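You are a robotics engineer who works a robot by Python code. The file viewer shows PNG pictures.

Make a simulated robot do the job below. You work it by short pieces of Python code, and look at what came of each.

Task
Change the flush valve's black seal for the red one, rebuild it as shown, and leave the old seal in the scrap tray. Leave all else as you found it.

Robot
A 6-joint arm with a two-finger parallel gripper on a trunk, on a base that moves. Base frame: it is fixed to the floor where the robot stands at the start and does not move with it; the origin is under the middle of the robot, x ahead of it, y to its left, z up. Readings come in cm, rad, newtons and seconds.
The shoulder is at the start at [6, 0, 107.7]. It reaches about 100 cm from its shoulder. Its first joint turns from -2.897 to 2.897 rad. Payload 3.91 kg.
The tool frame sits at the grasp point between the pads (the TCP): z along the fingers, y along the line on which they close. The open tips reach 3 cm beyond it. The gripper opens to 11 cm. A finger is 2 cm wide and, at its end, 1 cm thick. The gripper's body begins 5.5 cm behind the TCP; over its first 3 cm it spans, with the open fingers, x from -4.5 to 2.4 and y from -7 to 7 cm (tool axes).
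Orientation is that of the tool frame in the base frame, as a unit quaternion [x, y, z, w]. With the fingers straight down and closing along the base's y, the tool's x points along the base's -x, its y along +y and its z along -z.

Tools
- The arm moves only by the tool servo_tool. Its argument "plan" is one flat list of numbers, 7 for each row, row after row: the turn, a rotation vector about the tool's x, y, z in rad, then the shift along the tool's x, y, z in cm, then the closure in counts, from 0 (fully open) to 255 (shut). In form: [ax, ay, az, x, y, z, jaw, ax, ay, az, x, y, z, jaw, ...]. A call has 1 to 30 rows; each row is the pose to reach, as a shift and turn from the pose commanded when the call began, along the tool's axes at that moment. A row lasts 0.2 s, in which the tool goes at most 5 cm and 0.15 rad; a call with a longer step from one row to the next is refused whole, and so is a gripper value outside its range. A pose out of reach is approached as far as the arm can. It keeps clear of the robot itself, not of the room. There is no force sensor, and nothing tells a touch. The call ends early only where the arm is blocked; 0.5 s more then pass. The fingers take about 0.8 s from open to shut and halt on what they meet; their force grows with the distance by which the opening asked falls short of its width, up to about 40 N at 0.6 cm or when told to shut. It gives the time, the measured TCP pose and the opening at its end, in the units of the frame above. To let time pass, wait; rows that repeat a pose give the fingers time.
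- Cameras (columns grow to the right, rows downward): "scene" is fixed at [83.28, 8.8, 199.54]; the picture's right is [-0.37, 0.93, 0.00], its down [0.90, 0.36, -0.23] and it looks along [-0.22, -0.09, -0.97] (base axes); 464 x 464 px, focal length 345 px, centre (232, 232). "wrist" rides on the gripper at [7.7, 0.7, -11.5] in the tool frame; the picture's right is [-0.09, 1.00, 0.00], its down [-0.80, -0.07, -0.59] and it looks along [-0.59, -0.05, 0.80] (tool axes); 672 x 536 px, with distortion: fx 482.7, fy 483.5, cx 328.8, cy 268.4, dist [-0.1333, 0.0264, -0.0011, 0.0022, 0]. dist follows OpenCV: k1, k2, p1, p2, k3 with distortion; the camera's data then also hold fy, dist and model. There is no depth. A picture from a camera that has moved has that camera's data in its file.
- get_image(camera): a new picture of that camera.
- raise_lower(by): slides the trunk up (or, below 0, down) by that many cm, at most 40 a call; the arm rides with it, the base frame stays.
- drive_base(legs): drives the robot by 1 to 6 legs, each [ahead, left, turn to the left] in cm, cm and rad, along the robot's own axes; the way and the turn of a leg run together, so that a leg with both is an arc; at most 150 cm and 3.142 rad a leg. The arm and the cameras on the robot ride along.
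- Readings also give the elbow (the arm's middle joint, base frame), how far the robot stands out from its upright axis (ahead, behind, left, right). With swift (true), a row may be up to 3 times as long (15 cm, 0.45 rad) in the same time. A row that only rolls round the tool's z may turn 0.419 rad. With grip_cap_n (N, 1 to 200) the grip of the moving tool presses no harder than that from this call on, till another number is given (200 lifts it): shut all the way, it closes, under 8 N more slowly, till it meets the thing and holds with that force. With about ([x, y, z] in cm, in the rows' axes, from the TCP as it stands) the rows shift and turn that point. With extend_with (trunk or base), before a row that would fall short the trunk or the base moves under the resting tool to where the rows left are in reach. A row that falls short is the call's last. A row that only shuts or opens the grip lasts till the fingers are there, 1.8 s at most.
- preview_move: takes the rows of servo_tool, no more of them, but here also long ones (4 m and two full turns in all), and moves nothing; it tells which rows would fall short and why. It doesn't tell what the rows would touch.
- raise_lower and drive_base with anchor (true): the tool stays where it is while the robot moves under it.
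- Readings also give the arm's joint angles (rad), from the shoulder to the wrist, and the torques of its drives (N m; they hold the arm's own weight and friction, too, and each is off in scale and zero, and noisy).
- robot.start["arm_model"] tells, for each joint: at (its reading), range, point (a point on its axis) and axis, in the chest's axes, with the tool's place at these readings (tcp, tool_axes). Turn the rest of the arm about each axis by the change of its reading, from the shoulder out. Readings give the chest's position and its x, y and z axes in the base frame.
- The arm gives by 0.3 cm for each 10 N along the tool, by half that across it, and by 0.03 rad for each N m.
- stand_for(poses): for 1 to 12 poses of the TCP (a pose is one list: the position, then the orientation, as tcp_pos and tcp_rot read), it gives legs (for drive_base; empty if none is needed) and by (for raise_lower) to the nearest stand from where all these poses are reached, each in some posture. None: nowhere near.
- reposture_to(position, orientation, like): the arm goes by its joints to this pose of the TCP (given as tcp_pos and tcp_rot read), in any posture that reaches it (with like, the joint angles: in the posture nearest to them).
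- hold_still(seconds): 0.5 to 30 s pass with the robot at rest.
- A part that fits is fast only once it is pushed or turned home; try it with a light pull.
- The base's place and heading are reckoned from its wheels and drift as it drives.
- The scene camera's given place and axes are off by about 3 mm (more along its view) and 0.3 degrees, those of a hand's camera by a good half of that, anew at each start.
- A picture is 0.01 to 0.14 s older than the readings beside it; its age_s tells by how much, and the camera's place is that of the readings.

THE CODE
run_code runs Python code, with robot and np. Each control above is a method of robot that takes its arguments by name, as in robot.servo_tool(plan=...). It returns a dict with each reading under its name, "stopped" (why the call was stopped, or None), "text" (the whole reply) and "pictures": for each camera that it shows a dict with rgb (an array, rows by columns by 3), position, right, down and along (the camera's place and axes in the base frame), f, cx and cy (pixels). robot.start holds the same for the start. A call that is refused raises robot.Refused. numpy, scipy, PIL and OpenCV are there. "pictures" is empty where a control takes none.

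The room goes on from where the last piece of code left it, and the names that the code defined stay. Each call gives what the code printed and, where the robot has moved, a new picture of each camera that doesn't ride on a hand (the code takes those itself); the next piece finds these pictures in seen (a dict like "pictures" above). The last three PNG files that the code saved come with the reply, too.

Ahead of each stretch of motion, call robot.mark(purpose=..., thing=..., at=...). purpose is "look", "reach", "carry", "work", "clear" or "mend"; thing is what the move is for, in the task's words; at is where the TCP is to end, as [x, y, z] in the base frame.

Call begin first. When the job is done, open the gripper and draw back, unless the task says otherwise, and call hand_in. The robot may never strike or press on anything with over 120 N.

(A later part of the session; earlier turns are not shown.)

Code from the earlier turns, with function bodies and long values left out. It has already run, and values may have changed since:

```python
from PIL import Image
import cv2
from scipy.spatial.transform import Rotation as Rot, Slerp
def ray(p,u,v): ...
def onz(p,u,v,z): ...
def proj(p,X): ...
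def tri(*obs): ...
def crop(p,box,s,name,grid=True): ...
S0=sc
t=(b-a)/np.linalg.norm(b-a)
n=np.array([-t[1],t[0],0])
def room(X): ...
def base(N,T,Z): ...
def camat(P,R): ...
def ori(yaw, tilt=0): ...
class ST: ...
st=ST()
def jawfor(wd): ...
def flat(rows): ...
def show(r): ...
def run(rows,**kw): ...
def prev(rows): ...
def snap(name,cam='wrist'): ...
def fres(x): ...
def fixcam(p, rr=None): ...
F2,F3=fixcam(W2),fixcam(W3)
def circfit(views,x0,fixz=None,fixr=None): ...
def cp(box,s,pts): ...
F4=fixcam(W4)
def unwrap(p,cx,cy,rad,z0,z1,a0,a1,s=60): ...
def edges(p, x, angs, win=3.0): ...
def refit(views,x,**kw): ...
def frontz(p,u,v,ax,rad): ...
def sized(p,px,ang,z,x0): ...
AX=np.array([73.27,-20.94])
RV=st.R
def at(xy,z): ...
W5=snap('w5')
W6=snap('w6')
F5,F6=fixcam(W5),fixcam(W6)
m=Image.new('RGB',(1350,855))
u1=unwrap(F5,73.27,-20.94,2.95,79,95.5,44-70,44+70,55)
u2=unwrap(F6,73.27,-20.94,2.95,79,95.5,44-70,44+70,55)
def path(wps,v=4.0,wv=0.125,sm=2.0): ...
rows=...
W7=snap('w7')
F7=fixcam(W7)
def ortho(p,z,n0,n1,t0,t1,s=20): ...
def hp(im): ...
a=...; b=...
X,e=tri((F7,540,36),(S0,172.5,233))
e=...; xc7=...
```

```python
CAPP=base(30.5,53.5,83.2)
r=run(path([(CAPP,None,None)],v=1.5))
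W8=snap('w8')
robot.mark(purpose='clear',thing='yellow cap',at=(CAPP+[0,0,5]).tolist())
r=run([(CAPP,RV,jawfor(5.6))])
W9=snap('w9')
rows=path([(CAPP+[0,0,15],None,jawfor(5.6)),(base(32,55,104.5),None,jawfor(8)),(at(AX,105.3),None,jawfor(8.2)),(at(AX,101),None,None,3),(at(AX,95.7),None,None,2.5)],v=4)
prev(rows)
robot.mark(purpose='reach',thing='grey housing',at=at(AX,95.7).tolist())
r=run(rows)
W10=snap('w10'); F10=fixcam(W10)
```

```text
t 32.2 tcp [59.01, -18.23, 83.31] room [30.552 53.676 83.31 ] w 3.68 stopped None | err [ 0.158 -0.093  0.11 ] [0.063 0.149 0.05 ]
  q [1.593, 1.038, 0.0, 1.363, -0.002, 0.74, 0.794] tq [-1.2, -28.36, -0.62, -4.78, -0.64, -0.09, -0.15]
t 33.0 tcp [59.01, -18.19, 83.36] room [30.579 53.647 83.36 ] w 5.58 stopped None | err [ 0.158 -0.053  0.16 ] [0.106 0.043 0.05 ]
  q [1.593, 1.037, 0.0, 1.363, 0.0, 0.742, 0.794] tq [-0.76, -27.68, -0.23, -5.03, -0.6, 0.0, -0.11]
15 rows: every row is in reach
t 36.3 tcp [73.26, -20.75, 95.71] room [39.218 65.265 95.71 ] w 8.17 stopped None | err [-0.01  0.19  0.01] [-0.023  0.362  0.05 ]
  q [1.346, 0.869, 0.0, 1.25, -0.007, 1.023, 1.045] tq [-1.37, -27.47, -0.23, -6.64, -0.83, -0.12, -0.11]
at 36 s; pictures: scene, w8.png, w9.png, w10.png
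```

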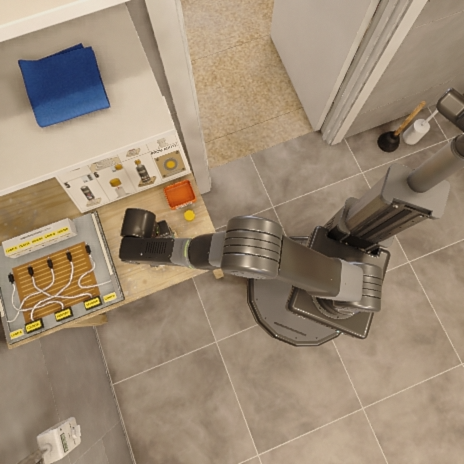

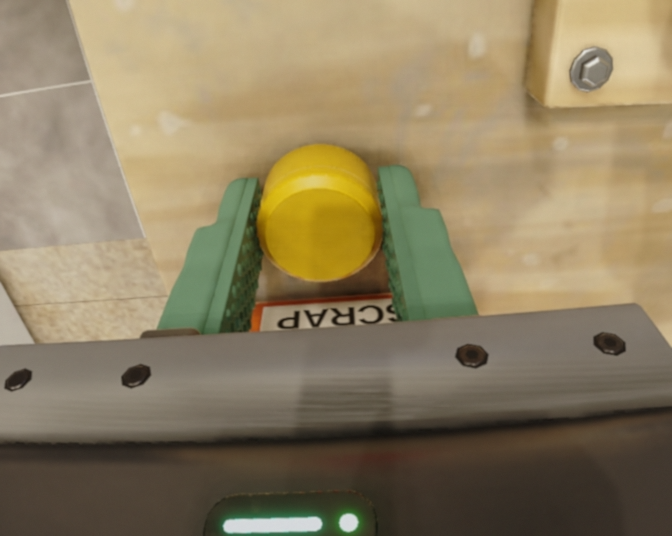

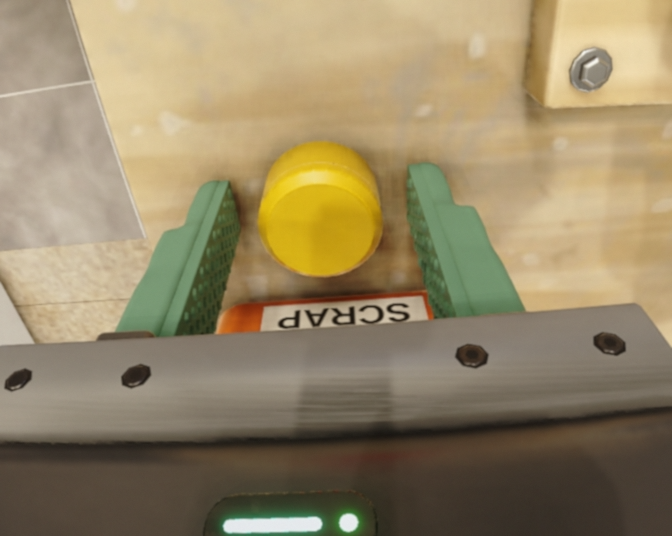

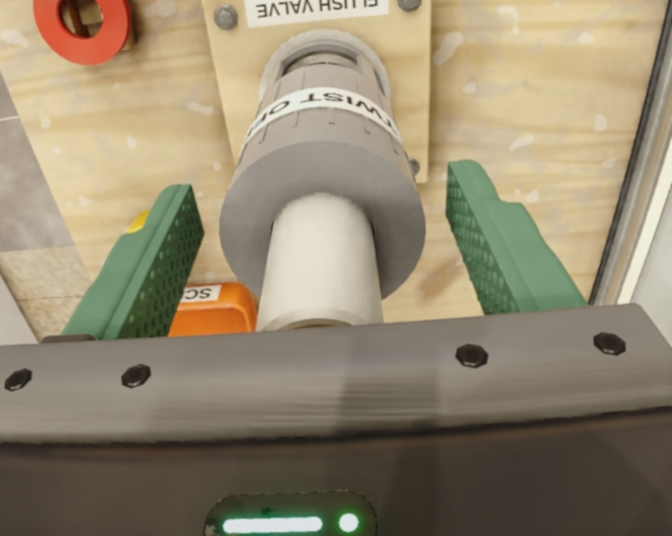

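```python
crop(W10,(200,0,450,340),3.4,'a.png')
x,e=sized(F10,None,np.arange(44-125,44+126,5.),95.2,np.r_[AX,95.2,2.98]); print(x,e,F10['tcp'],st.P)
for z in (94.8,95.0,95.2,95.4):
    xx,e=circfit([(F10,edges(F10,x,np.arange(44-125,44+126,5.),2.5))],x,fixz=z); print(xx,e,'rel tool',F10['Rt'].inv().apply(xx[:3]-F10['tcp']))
# screws for later reference
for a,b in [((F10,225.5,17),(F5,243,4))]:
    X,e=tri(a,b); print(room(X),e)
F8=fixcam(W8)
X,e=tri((F8,591,68.5),(F7,540,36)); print('back right screw',room(X),e)
for nm,p,u,v in (('BR',F7,540,36),('BR',F8,591,68.5),('FR',F10,225.5,17),('FL',F10,409,0),('BL',F4,397,130.5),('BL',F3,384.5,86.5)): print(nm,room(onz(p,u,v,82.1)))
```

```text
[ 73.293 -20.823  95.2     2.969] 0.012554961716308327 [ 73.196 -20.771  95.6  ] [ 73.27 -20.94  95.7 ]
[ 73.096 -20.949  94.8     3.068] 0.01415456331892913 rel tool [-0.194  0.063  0.801]
[ 73.2   -20.87   95.      3.017] 0.013918798503073853 rel tool [-0.065  0.077  0.6  ]
[ 73.305 -20.791  95.2     2.966] 0.013683033721508218 rel tool [0.065 0.091 0.4  ]
[ 73.409 -20.711  95.4     2.915] 0.013447268976037206 rel tool [0.194 0.106 0.199]
[43.416 60.636 80.782] [0.01, 0.01]
back right screw [34.913 60.707 82.539] [0.02, 0.02]
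BR [34.813 60.877 82.1  ]
BR [34.811 60.945 82.1  ]
FR [43.597 60.907 82.1  ]
FL [43.654 69.575 82.1  ]
BL [35.013 69.879 82.1  ]
BL [35.027 69.803 82.1  ]
at 36 s; pictures: a.png
```

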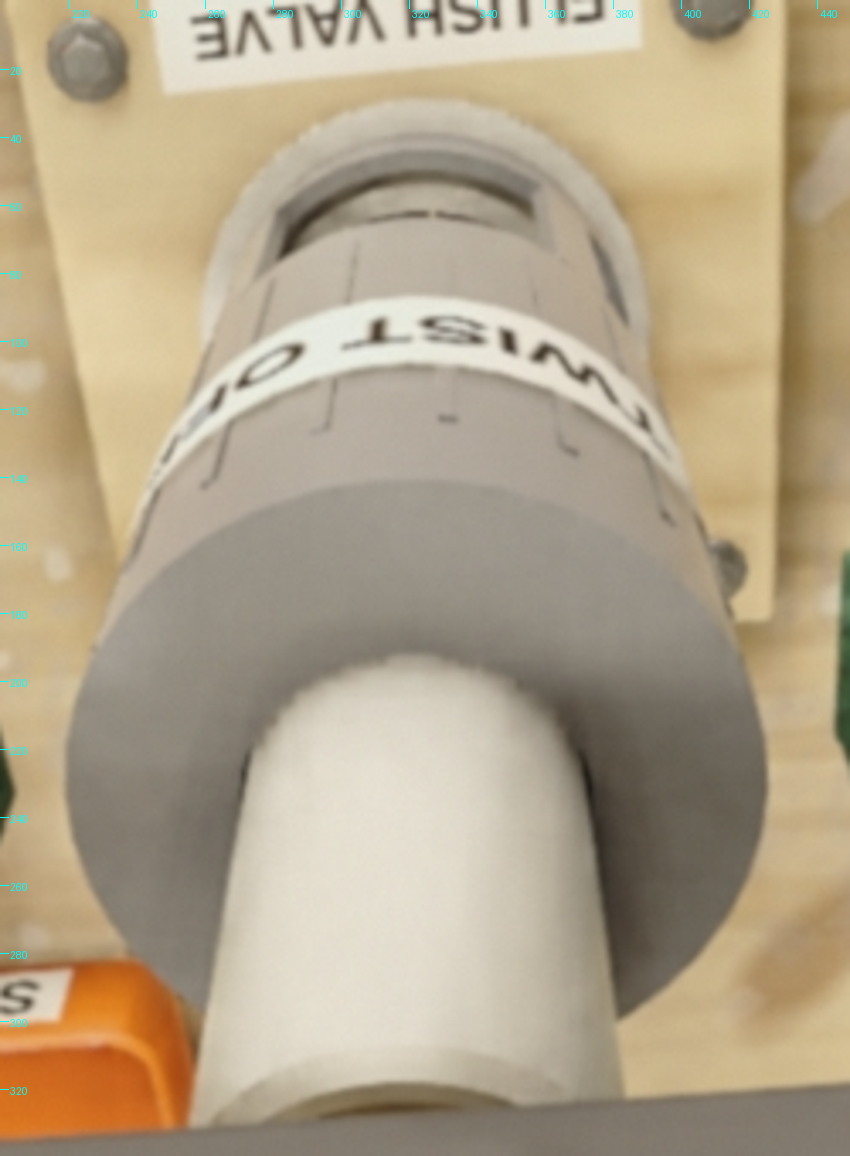

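```python
AXH=AX+0.05*t[:2]
def yawR(d): return Rot.from_rotvec([0,0,np.radians(d)])*RV
robot.mark(purpose='reach',thing='grey housing',at=at(AXH,95.7).tolist())
r=run([(at(AXH,95.7),RV,255)])
W11=snap('w11')
robot.mark(purpose='work',thing='grey housing',at=at(AXH,95.9).tolist())
r=run(path([(at(AXH,95.9),yawR(35),None)],wv=0.1))
W12=snap('w12')
```

```text
t 37.7 tcp [73.51, -20.94, 95.84] room [39.27  65.575 95.84 ] w 5.92 stopped None | err [0.206 0.036 0.14 ] [-0.023  0.362  0.05 ]
  q [1.344, 0.869, 0.0, 1.248, -0.005, 1.025, 1.047] tq [0.04, -25.26, -0.79, -6.1, -0.93, 0.11, -0.15]
t 39.8 tcp [73.48, -20.93, 95.89] room [39.255 65.547 95.89 ] w 5.92 stopped None | err [ 0.176  0.046 -0.01 ] [-0.219  0.265  0.288]
  q [1.344, 0.867, 0.0, 1.25, -0.005, 1.023, 0.433] tq [-2.01, -29.24, -0.09, -8.48, -0.68, -0.43, -0.13]
at 40 s; pictures: scene, w11.png, w12.png
```

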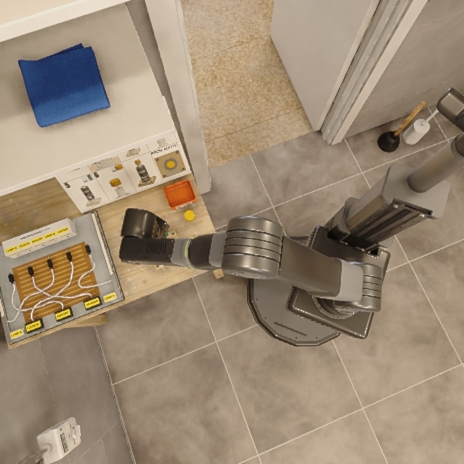

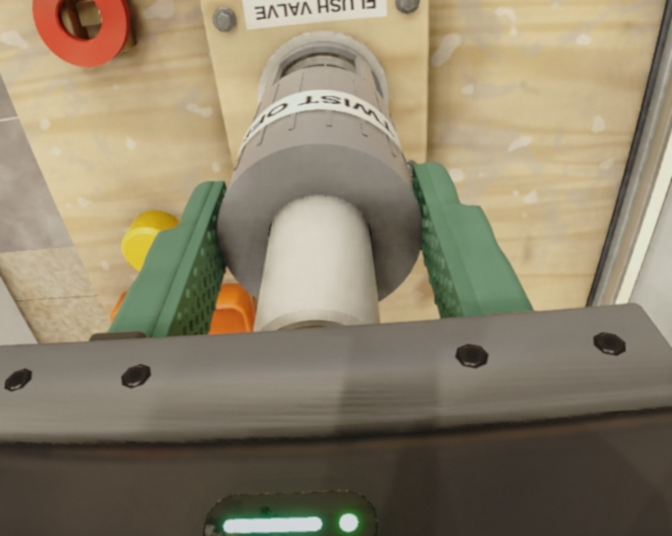

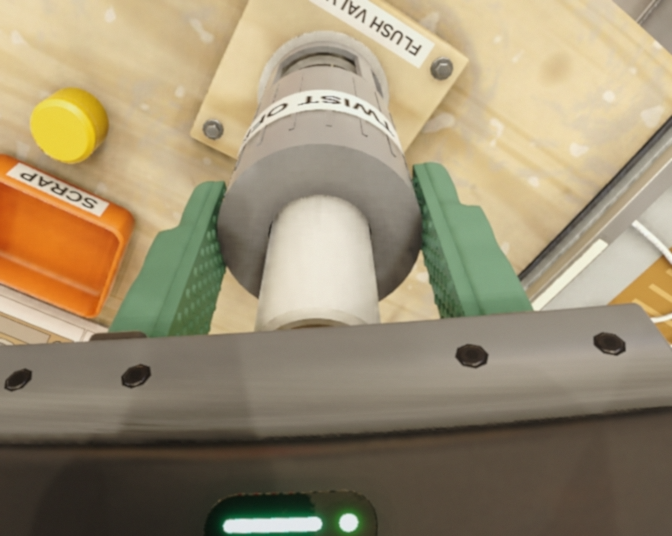

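```python
robot.mark(purpose='work',thing='grey housing',at=at(AXH,96.4).tolist())
r=run(path([(at(AXH,96.4),None,None)],v=0.3,sm=1))
W13=snap('w13')
```

```text
t 40.5 tcp [73.48, -20.93, 95.89] room [39.255 65.547 95.89 ] w 5.92 stopped None | err [ 0.176  0.046 -0.51 ] [-0.057  0.25   0.288]
  q [1.344, 0.864, 0.0, 1.253, -0.005, 1.021, 0.433] tq [-2.65, -37.77, -0.65, -11.77, -1.45, -0.36, -0.09]
at 41 s; pictures: scene, w13.png
```

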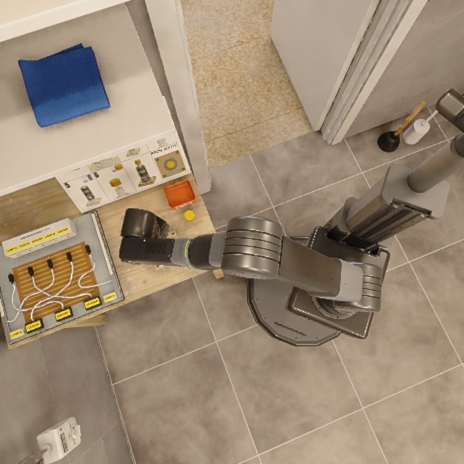

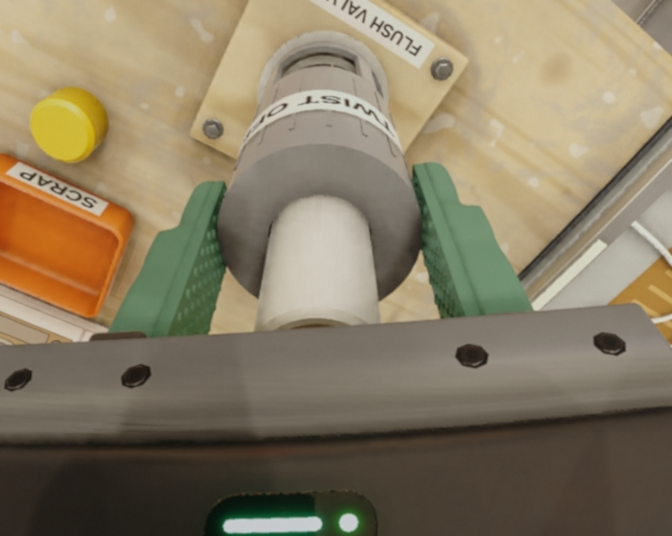

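```python
robot.mark(purpose='work',thing='grey housing',at=at(AXH,96.15).tolist())
for d in (47,62,77,92):
    r=run(path([(at(AXH,96.15),yawR(d),None)],wv=0.1,sm=1))
    tq=r['joint torques']; ang=d
    if tq[1]>-30.0 or abs(tq[6]+0.12)>0.3: break
print('angle',ang)
W14=snap('w14')
```

```text
t 41.7 tcp [73.34, -20.77, 95.88] room [39.262 65.335 95.88 ] w 5.92 stopped None | err [ 0.036  0.206 -0.27 ] [-0.163  0.161 -0.028]
  q [1.344, 0.866, 0.0, 1.251, -0.005, 1.021, 0.229] tq [-2.39, -34.36, -0.23, -11.89, -1.05, -0.98, -0.19]
t 42.8 tcp [73.31, -20.76, 95.9] room [39.247 65.307 95.9  ] w 5.92 stopped None | err [ 0.006  0.216 -0.25 ] [-0.114  0.229 -0.152]
  q [1.346, 0.864, 0.0, 1.253, -0.005, 1.021, -0.031] tq [-2.37, -34.61, -0.75, -10.85, -1.17, -0.37, -0.11]
t 43.8 tcp [73.29, -20.78, 95.92] room [39.219 65.308 95.92 ] w 5.92 stopped None | err [-0.014  0.196 -0.23 ] [-0.199  0.113 -0.078]
  q [1.346, 0.866, 0.0, 1.251, -0.003, 1.021, -0.295] tq [-2.55, -32.8, -0.52, -10.86, -1.14, -1.04, -0.09]
t 44.8 tcp [73.32, -20.83, 95.98] room [39.207 65.365 95.98 ] w 5.92 stopped None | err [ 0.016  0.146 -0.17 ] [-0.149 -0.063 -0.05 ]
  q [1.346, 0.864, 0.0, 1.25, -0.002, 1.023, -0.559] tq [-2.39, -34.48, -0.52, -11.79, -1.26, -0.89, -0.11]
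angle 92
at 45 s; pictures: scene, w14.png
```

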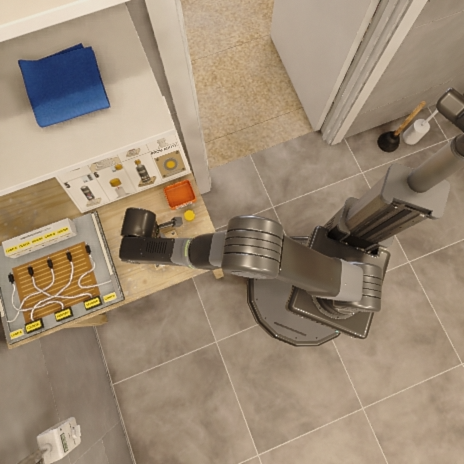

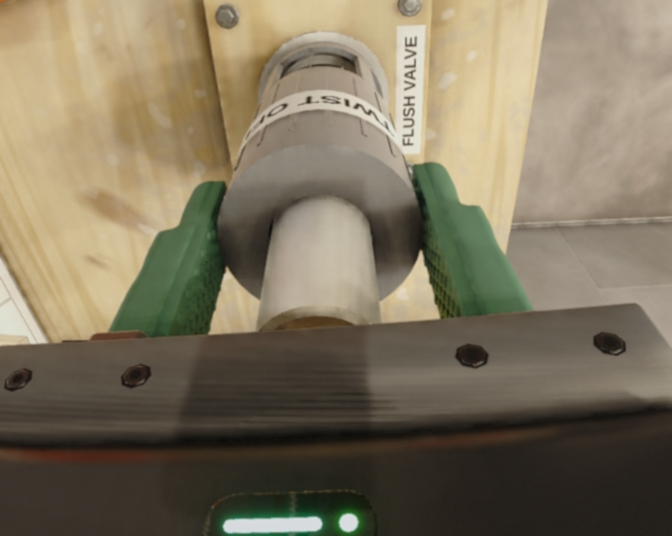

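```python
ims=[]
for W in (W11,W12,W13,W14):
    a=crop(W,(250,20,400,100),4.5,'a.png'); b=crop(W,(250,180,400,340),4.5,'a.png')
    m=Image.new('RGB',(675,1080)); m.paste(a,(0,0)); m.paste(b,(0,360)); ims.append(np.array(m))
Image.fromarray(np.hstack([ims[0],ims[3]])).save('a.png')
Image.fromarray(np.hstack([ims[1],ims[2]])).save('b.png')
for W in (W11,W12,W13,W14):
    F=fixcam(W); print(F['tcp'])
```

```text
[ 73.44  -20.789  95.633]
[ 73.249 -20.951  95.615]
[ 73.255 -20.95   95.613]
[ 73.201 -20.962  95.722]
at 45 s; pictures: a.png, b.png
```

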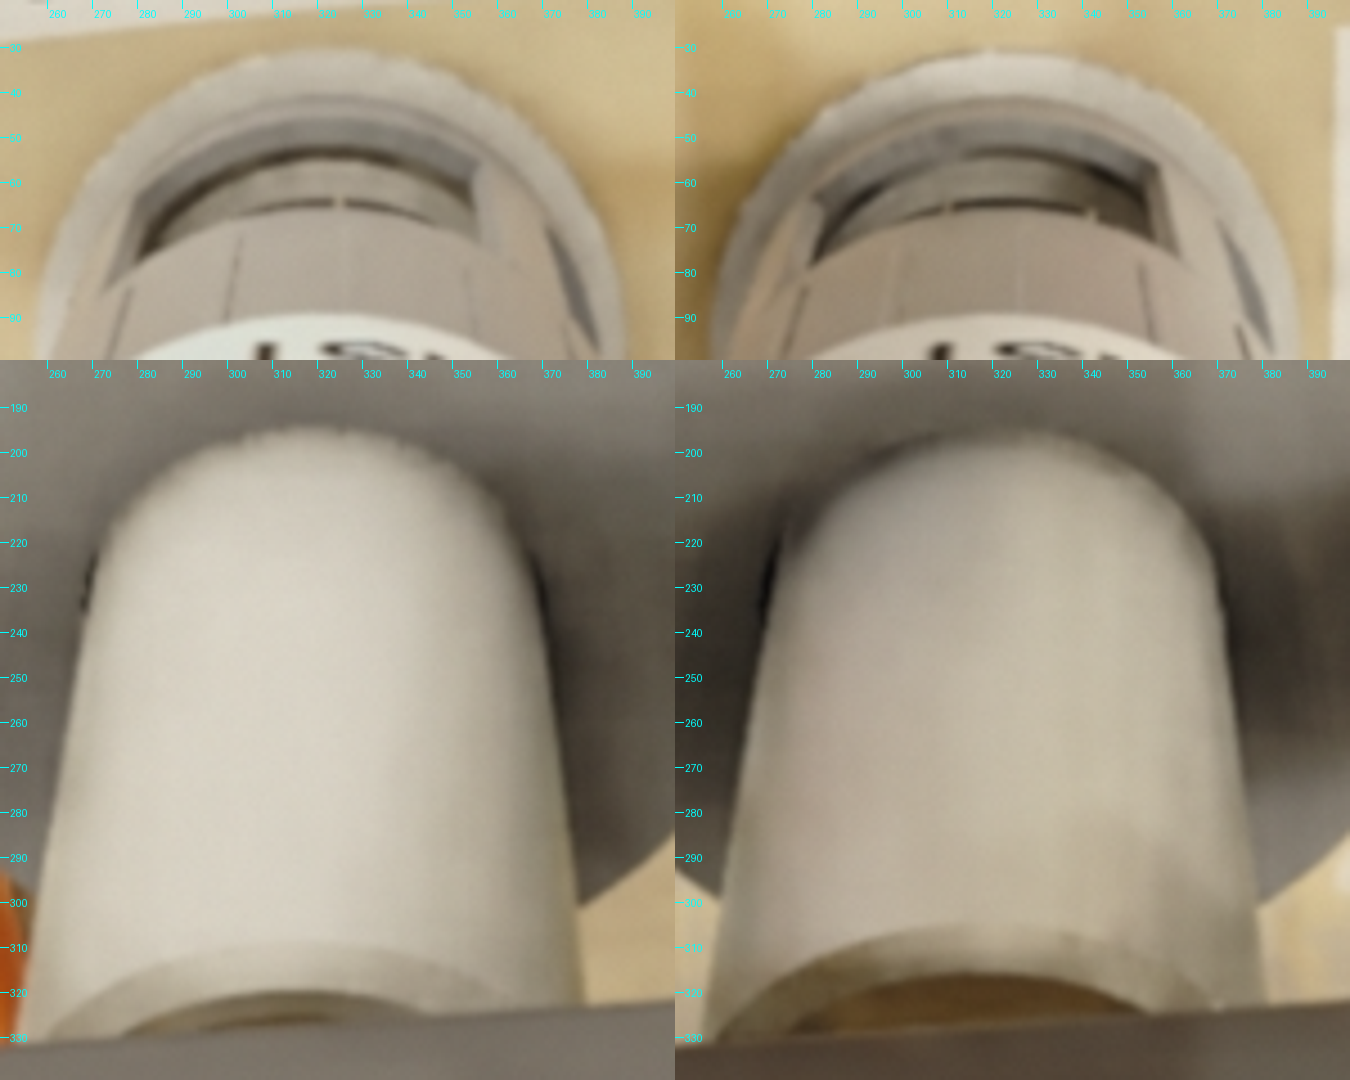

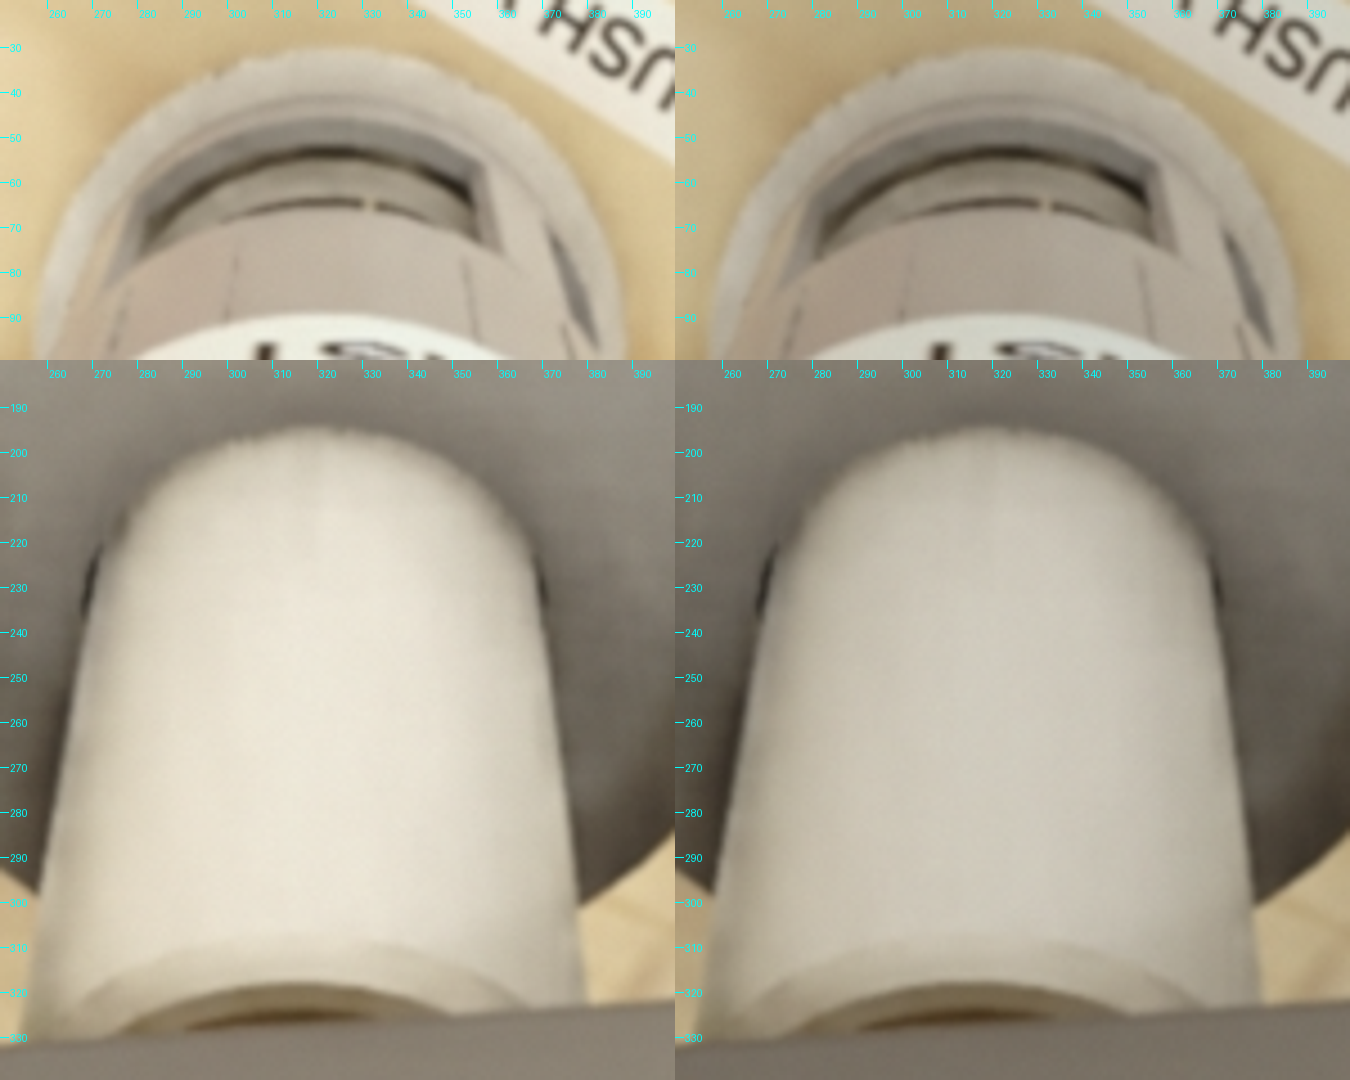

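```python
def turnto(d0,d1,z0,z1,xy=None,rate=0.3):
    xy=AXH if xy is None else xy
    k=max(1,int(np.ceil(abs(d1-d0)/60)))
    return path([(at(xy,z0+(z1-z0)*i/k),yawR(d0+(d1-d0)*i/k),None) for i in range(1,k+1)],wv=rate,sm=1.5)
robot.mark(purpose='work',thing='grey housing',at=at(AXH,96.3).tolist())
d0=92
for d in (165,228):
    r=run(turnto(d0,d,st.P[2],96.05+0.4*d/360,rate=0.14)); d0=d
    tq=r['joint torques']; ang=d
    if tq[1]>-30.0 or abs(tq[6]+0.12)>0.3: break
print('angle',ang)
W15=snap('w15')
```

```text
t 47.2 tcp [73.33, -20.85, 96.06] room [39.2   65.386 96.06 ] w 5.92 stopped None | err [ 0.026  0.126 -0.173] [-0.111 -0.029 -0.038]
  q [1.347, 0.862, 0.0, 1.248, 0.002, 1.026, -1.838] tq [-3.61, -33.16, -0.55, -9.02, -0.65, 0.03, -0.08]
t 49.5 tcp [73.39, -21.04, 96.04] room [39.114 65.566 96.04 ] w 5.92 stopped None | err [ 0.086 -0.064 -0.263] [ 0.003 -0.162  0.107]
  q [1.347, 0.862, 0.0, 1.246, 0.002, 1.03, -2.941] tq [-1.67, -33.28, -0.19, -7.96, -0.99, 0.65, -0.2]
angle 228
at 49 s; pictures: scene, w15.png
```

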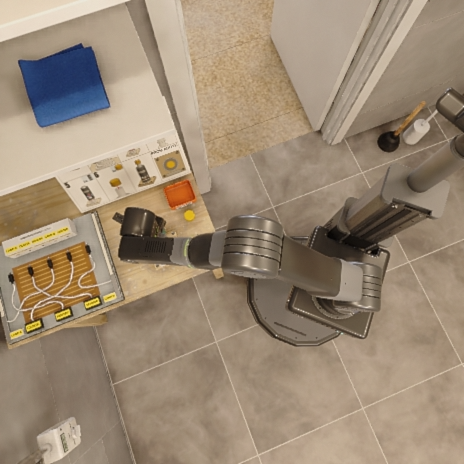

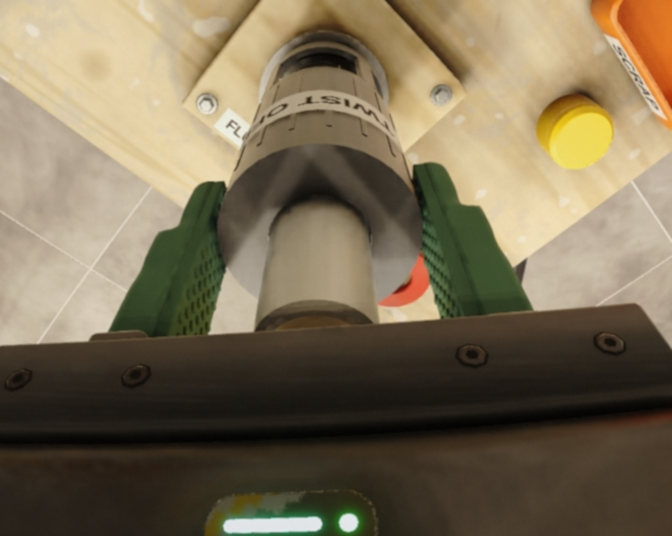

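```python
ims=[]
for W in (W14,W15):
    g=dict(W); g['rgb']=(255*(W['rgb']/255.)**0.7).astype(np.uint8)
    a=crop(g,(250,20,400,100),4.5,'a.png'); b=crop(g,(250,180,400,340),4.5,'a.png')
    m=Image.new('RGB',(675,1080)); m.paste(a,(0,0)); m.paste(b,(0,360)); ims.append(np.array(m))
Image.fromarray(np.hstack(ims)).save('a.png')
print(fixcam(W15)['tcp'])
```

```text
[ 73.311 -20.909  95.902]
at 49 s; pictures: a.png
```

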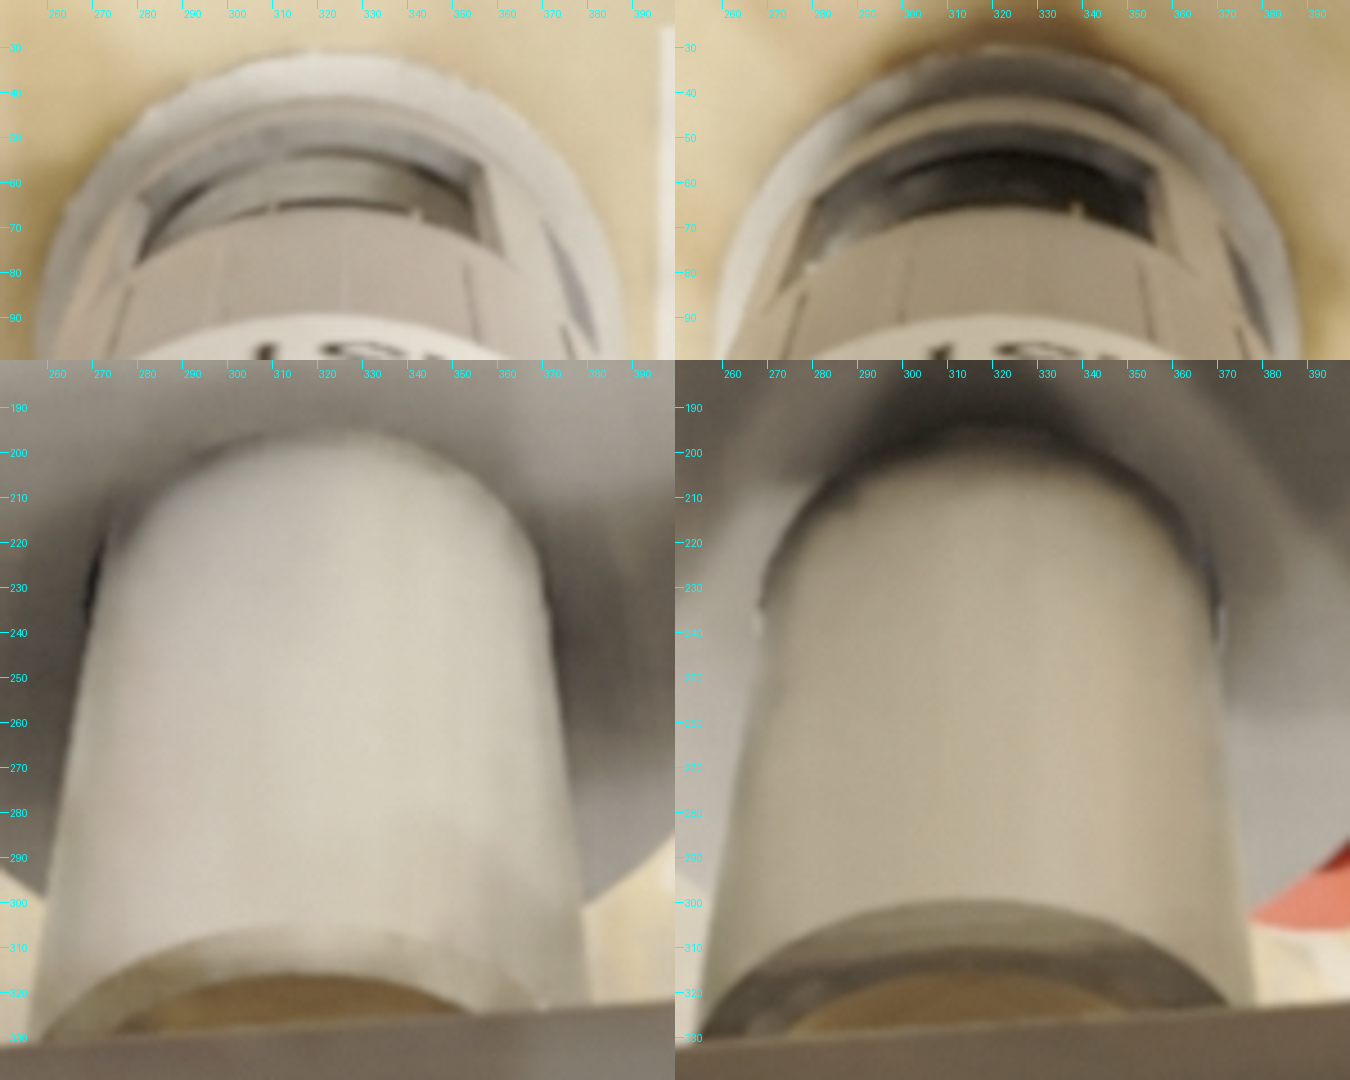

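```python
def flat(rows):
    pl=[];last=np.zeros(3)
    for P,R,J in rows:
        rv=(st.R.inv()*R).as_rotvec(); a=np.linalg.norm(rv)
        if a>1e-6:
            alt=rv*(a-2*np.pi)/a
            if np.linalg.norm(alt-last)<np.linalg.norm(rv-last): rv=alt
        last=rv; pl+=list(rv)+list(st.R.inv().apply(P-st.P))+[int(round(J))]
    return [float(x) for x in pl]
def rollrows(d0,d1,z,J,rate=0.36,sm=1.5):
    L=abs(np.radians(d1-d0))/rate; N=int(np.ceil(L+sm)); rows=[]
    for k in range(1,N+1):
        s=np.clip(k*(L+sm)/N-np.linspace(0,sm,21),0,L).mean()/L if k<N else 1
        rows.append((at(AXH,z),yawR(d0+(d1-d0)*s),J))
    return rows
JO=jawfor(7.6)
robot.mark(purpose='work',thing='grey housing',at=at(AXH,95.95).tolist())
rows=[(at(AXH,95.95),yawR(228),255),(at(AXH,95.95),yawR(228),JO)]+rollrows(228,-45,95.95,JO)
r=run(rows)
W16=snap('w16')
r=run([(at(AXH,95.95),yawR(-45),255)])
d0=-45
for d in (3,48,93):
    r=run(turnto(d0,d,96.25 if d0==-45 else st.P[2],96.3+0.4*(d+45)/360,rate=0.14)); d0=d
    tq=r['joint torques']; ang=d
    if tq[1]>-30.0 or abs(tq[6]+0.12)>0.3: break
print('angle',ang,'total',228+45+ang)
W17=snap('w17')
```

```text
t 53.5 tcp [73.49, -20.83, 96.0] room [39.331 65.481 96.   ] w 7.62 stopped None | err [0.186 0.146 0.05 ] [ 0.001  0.115 -0.031]
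  q [1.344, 0.866, 0.0, 1.244, -0.003, 1.03, 1.833] tq [-1.43, -26.28, -0.49, -7.12, -0.85, -0.01, -0.14]
t 54.8 tcp [73.37, -20.97, 96.03] room [39.147 65.501 96.03 ] w 5.87 stopped None | err [0.066 0.006 0.08 ] [ 0.116  0.114 -0.031]
  q [1.346, 0.866, 0.0, 1.244, -0.003, 1.031, 1.831] tq [-0.49, -27.3, -0.29, -7.32, -1.01, -0.06, -0.17]
t 56.7 tcp [73.49, -20.77, 96.03] room [39.372 65.437 96.03 ] w 5.87 stopped None | err [ 0.186  0.206 -0.323] [-0.091  0.21   0.029]
  q [1.344, 0.86, 0.0, 1.25, -0.005, 1.028, 0.993] tq [-2.38, -34.94, -0.51, -10.25, -1.23, 0.05, -0.08]
t 58.6 tcp [73.33, -20.89, 96.22] room [39.173 65.415 96.22 ] w 5.87 stopped None | err [ 0.026  0.086 -0.183] [-0.082  0.08  -0.055]
  q [1.346, 0.86, 0.0, 1.248, -0.002, 1.028, 0.204] tq [-0.9, -35.04, -0.54, -12.13, -1.76, -0.6, -0.11]
t 60.9 tcp [73.46, -20.85, 96.63] room [39.295 65.475 96.63 ] w 5.87 stopped None | err [0.156 0.126 0.177] [-0.255 -0.023  0.036]
  q [1.346, 0.857, 0.0, 1.241, 0.0, 1.038, -0.579] tq [-0.25, -24.45, -0.41, -5.6, -0.7, 0.13, -0.14]
angle 93 total 366
at 61 s; pictures: scene, w16.png, w17.png
```

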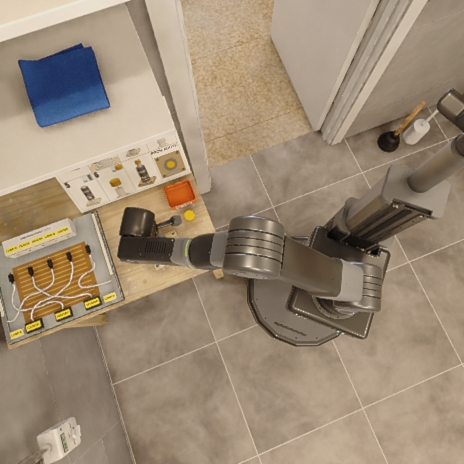

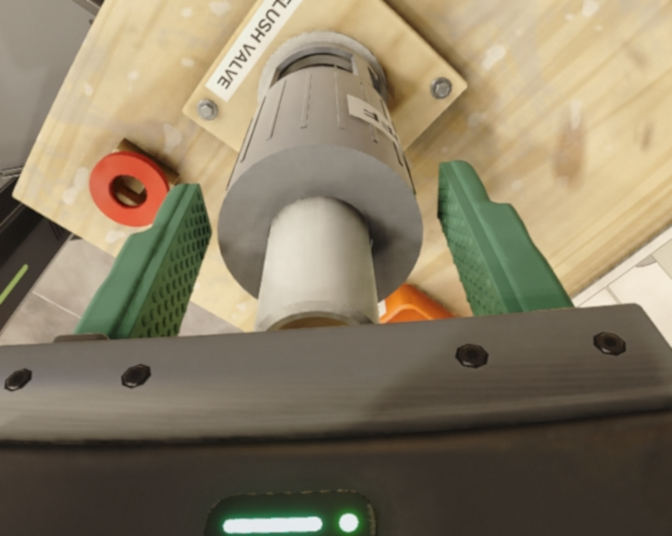

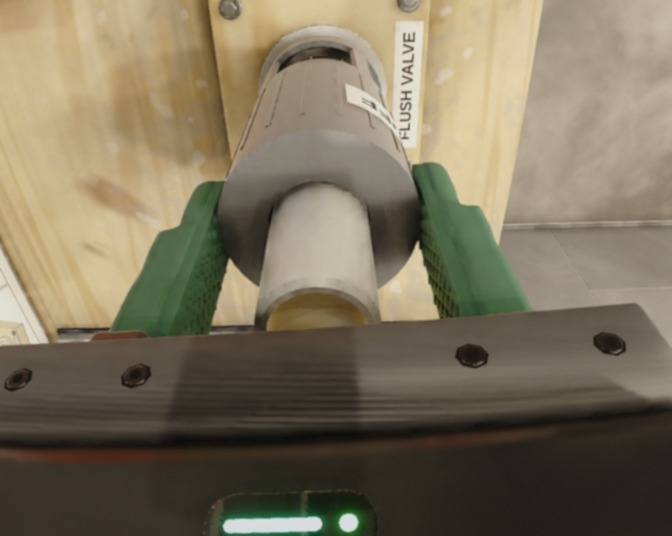

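```python
def ringpose(F,x0,ang,rad,win=3.0,its=3):
    x=np.array(x0,float)
    for it in range(its):
        E=edges(F,x,ang,win if it==0 else 2.0); x,e=circfit([(F,E)],x,fixr=rad)
    return x,e,F['Rt'].inv().apply(x[:3]-F['tcp'])
def camyaw(F): v=F['Rt'].apply([1,0,0]); return np.degrees(np.arctan2(v[1],v[0]))
for nm,W,dz in (('11',W11,.4),('14',W14,.4),('16',W16,.4),('17',W17,.9)):
    F=fixcam(W); y=camyaw(F)
    print(nm,F['tcp'],ringpose(F,np.r_[F['tcp'][:2],F['tcp'][2]-dz,2.97],y+np.r_[np.arange(-70,71,5.),120,125,130,-120,-125,-130],2.97,6))
a=crop(W16,(200,10,450,340),2.8,'a.png'); b=crop(W17,(200,10,450,340),2.8,'b.png')
Image.fromarray(np.hstack([np.array(a),np.array(b)])).save('a.png')
```

```text
11 [ 73.44  -20.789  95.633] (array([ 73.426, -20.812,  95.179,   2.97 ]), 0.01479476734802835, array([-0.027,  0.008,  0.454]))
14 [ 73.201 -20.962  95.722] (array([ 73.232, -20.974,  95.259,   2.97 ]), 0.019777773949883157, array([-0.03 ,  0.014,  0.463]))
16 [ 73.329 -20.973  95.92 ] (array([ 73.287, -20.997,  95.484,   2.97 ]), 0.013903195195324791, array([-0.041,  0.025,  0.436]))
17 [ 73.382 -20.997  96.412] (array([ 73.23 , -20.838,  95.609,   2.97 ]), 0.013949721582535646, array([0.222, 0.016, 0.803]))
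at 61 s; pictures: b.png, a.png
```

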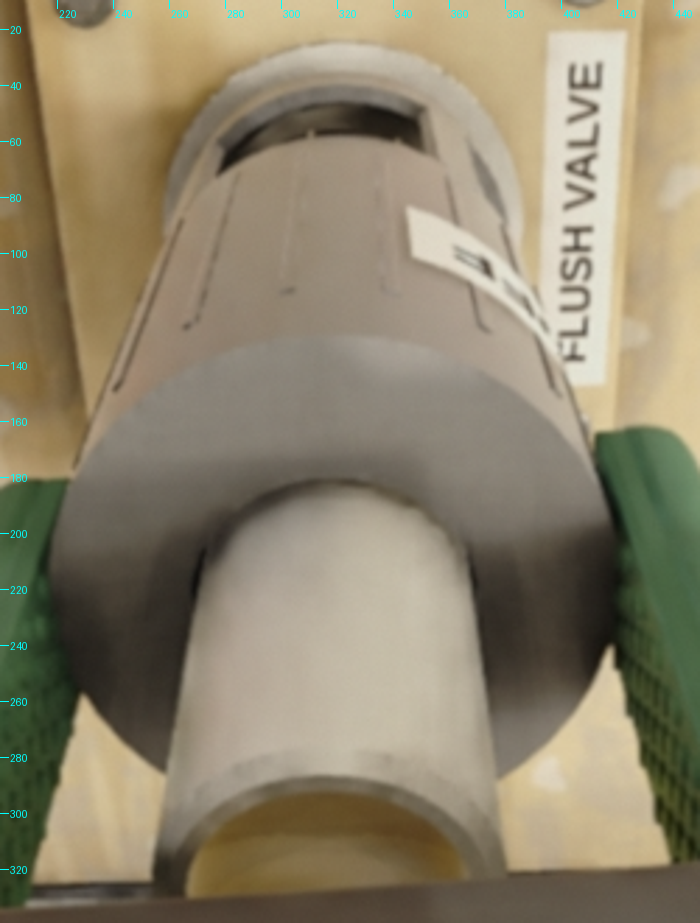

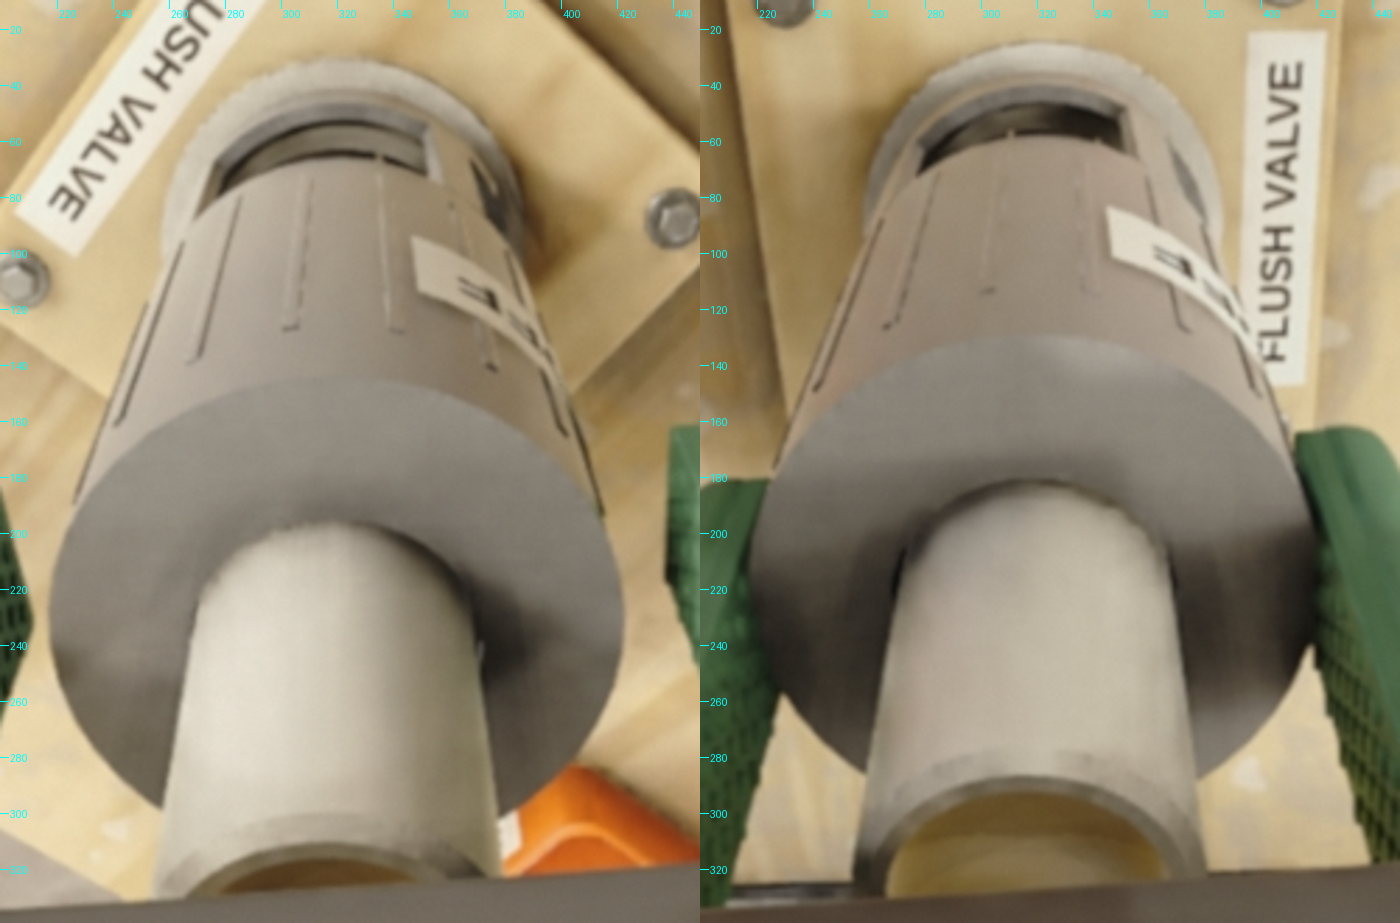

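```python
robot.mark(purpose='work',thing='grey housing',at=at(AXH,97.05).tolist())
r=run(path([(at(AXH,97.05),None,None)],v=0.3,sm=1))
W18=snap('w18'); F=fixcam(W18); y=camyaw(F)
print(F['tcp'],ringpose(F,np.r_[F['tcp'][:2],F['tcp'][2]-1,2.97],y+np.r_[np.arange(-70,71,5.),120,125,130,-120,-125,-130],2.97,7))
```

```text
t 62.5 tcp [73.45, -20.93, 97.19] room [39.233 65.527 97.19 ] w 5.86 stopped None | err [0.146 0.046 0.14 ] [0.    0.    0.078]
  q [1.344, 0.85, 0.0, 1.237, -0.002, 1.052, -0.578] tq [-1.1, -27.42, -0.49, -6.74, -0.81, -0.1, -0.08]
[ 73.302 -20.987  96.938] (array([ 73.156, -20.837,  96.117,   2.97 ]), 0.013996986746650803, array([0.209, 0.011, 0.822]))
at 63 s; pictures: scene, w18.png
```

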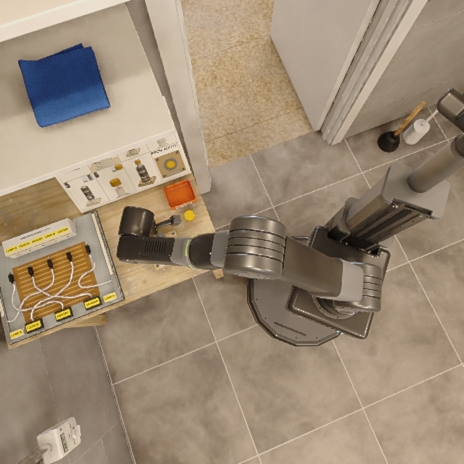

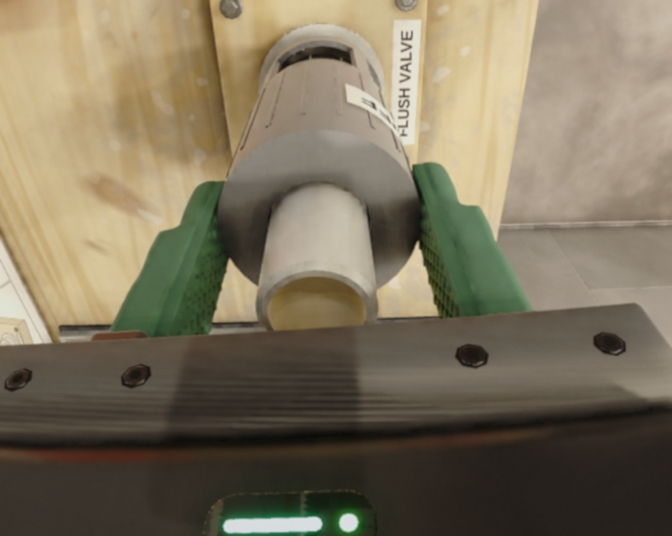

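```python
F18=fixcam(W18); F16=fixcam(W16); F11=fixcam(W11)
def rel(F,x): return F['Rt'].inv().apply(np.array(x[:3])-F['tcp'])
for nm,W in (('11',W11),('16',W16),('17',W17),('18',W18)):
    F=fixcam(W); y=camyaw(F)
    x0=np.r_[F['tcp'][:2],82.3,3.55]
    for it in range(3): x0,e=circfit([(F,edges(F,x0,y+np.arange(-75,76,5.),5 if it==0 else 2))],x0,fixz=82.3)
    print(nm,'flange',x0,round(e,3),rel(F,x0))
crop(W18,(230,0,420,340),3.3,'a.png')
tb=cp((0,0),1,[(256.5,305),(377.5,303),(317,270),(275,279),(360,279)])
for z in (99.9,100.1,100.3): 
    x,e=circfit([(F18,tb)],[73.3,-20.9,z,1.5],fixz=z); print(x,e,rel(F18,x))
```

```text
11 flange [ 73.534 -20.65   82.3     3.305] 0.012 [ 0.164  0.018 13.333]
16 flange [ 73.287 -20.977  82.3     3.42 ] 0.04 [-0.024 -0.008 13.62 ]
17 flange [ 73.178 -20.896  82.3     3.359] 0.022 [ 0.253 -0.008 14.112]
18 flange [ 73.067 -20.862  82.3     3.362] 0.014 [ 0.233 -0.052 14.638]
[ 73.265 -20.93   99.9     1.451] 0.025507008818805743 [ 0.071  0.013 -2.962]
[ 73.148 -20.79  100.1     1.416] 0.024890715329828682 [ 0.253  0.035 -3.162]
[ 73.031 -20.65  100.3     1.381] 0.024274421920073844 [ 0.434  0.057 -3.362]
at 63 s; pictures: a.png
```

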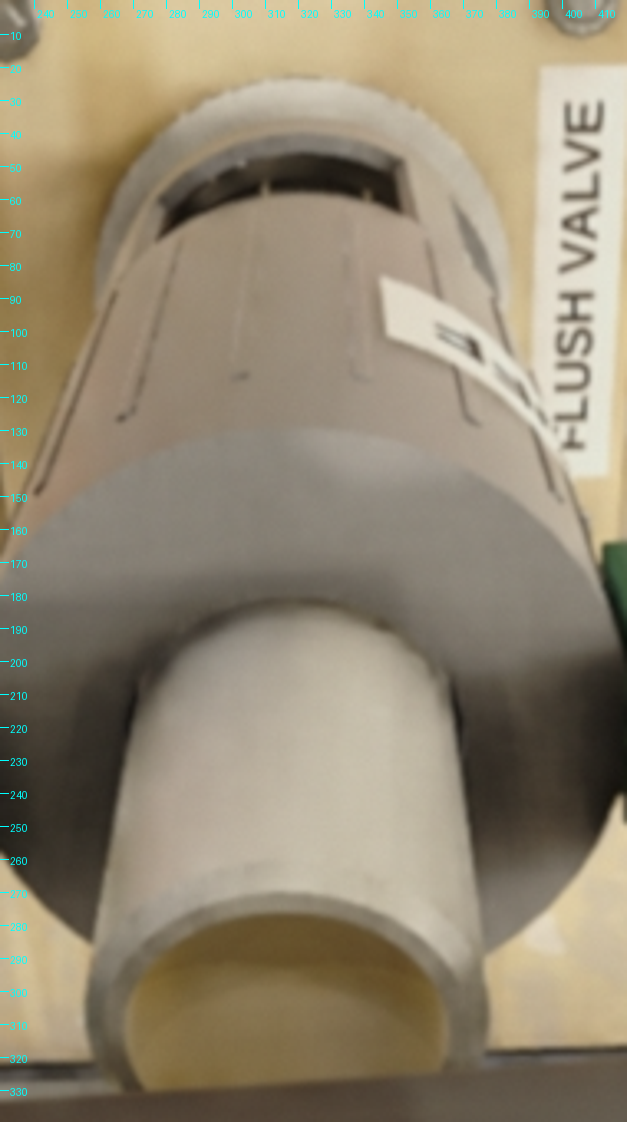

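```python
HP=base(44.3,77.6,93.9)
robot.mark(purpose='carry',thing='grey housing',at=HP.tolist())
r=run(path([(at(AXH,107),None,None)],v=1.8))
W19=snap('w19')
print('front edge',room(onz(F18,538,0,80)),room(onz(F18,499,300,80)))
```

```text
t 64.4 tcp [73.35, -20.85, 107.08] room [ 39.215  65.4   107.08 ] w 5.86 stopped None | err [0.046 0.126 0.08 ] [0.    0.    0.078]
  q [1.346, 0.73, 0.0, 1.143, 0.0, 1.267, -0.579] tq [-0.5, -25.59, -0.48, -8.31, -0.82, -0.06, -0.16]
front edge [50.754 60.995 80.   ] [52.214 82.035 80.   ]
at 64 s; pictures: scene, w19.png
```

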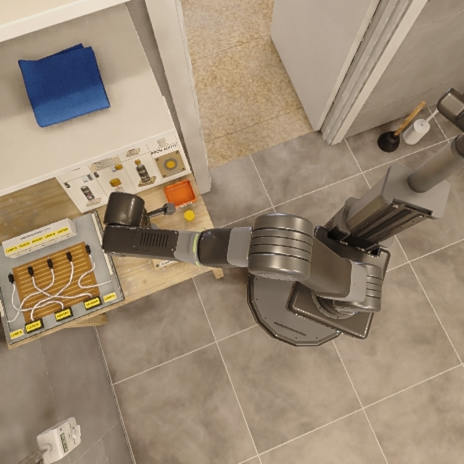

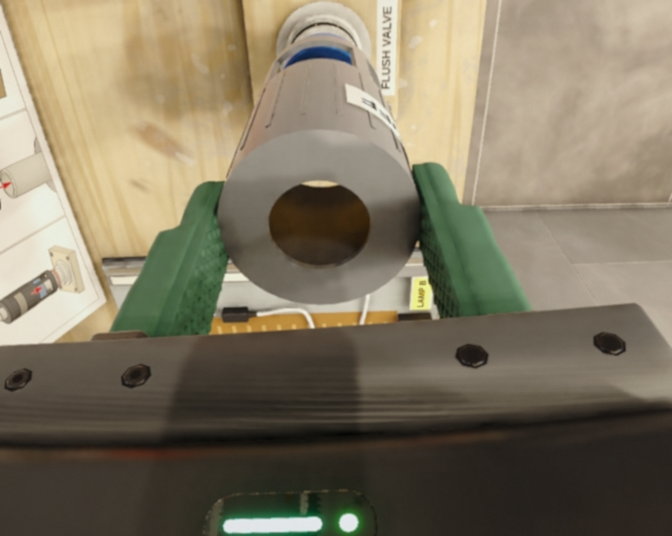

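```python
print('bottom est',frontz(F11,322,41,F11['tcp'],2.97),frontz(F16,322,41,F16['tcp'],2.97))
X,e=tri((F8,543,107),(F7,503,69)); print('board corner',room(X),e)
rows=path([(at(AXH,115.0),None,None,3),(at(HP,114.5),None,None,3.5),(at(HP,96),None,None,4),(at(HP,93.9),None,None,0.9)],sm=1.6)
for P,R,J in rows: print(room(P),end=' ')
prev(rows)
r=run(rows)
W20=snap('w20')
```

```text
bottom est 82.23125593467304 82.58328630032366
board corner [33.845 59.74  82.222] [0.04, 0.04]
[ 39.095  65.461 107.853] [ 39.095  65.461 110.226] [ 39.109  65.493 113.007] [ 39.613  66.669 114.674] [ 40.778  69.386 114.838] [ 42.071  72.4   114.714] [ 43.352  75.39  114.561] [ 44.161  77.276 113.08 ] [ 44.3    77.6   109.719] [ 44.3    77.6   105.969] [ 44.3    77.6   102.218] [44.3   77.6   98.514] [44.3   77.6   95.959] [44.3   77.6   94.868] [44.3   77.6   94.156] [44.3 77.6 93.9] 16 rows: every row is in reach
t 68.5 tcp [85.55, -26.23, 93.92] room [44.429 77.672 93.92 ] w 5.86 stopped None | err [0.143 0.036 0.02 ] [-0.107  0.042  0.078]
  q [1.187, 1.045, 0.0, 0.939, -0.002, 1.155, -0.419] tq [-0.74, -31.67, -0.02, -7.65, -0.91, -0.02, -0.15]
at 69 s; pictures: scene, w20.png
```

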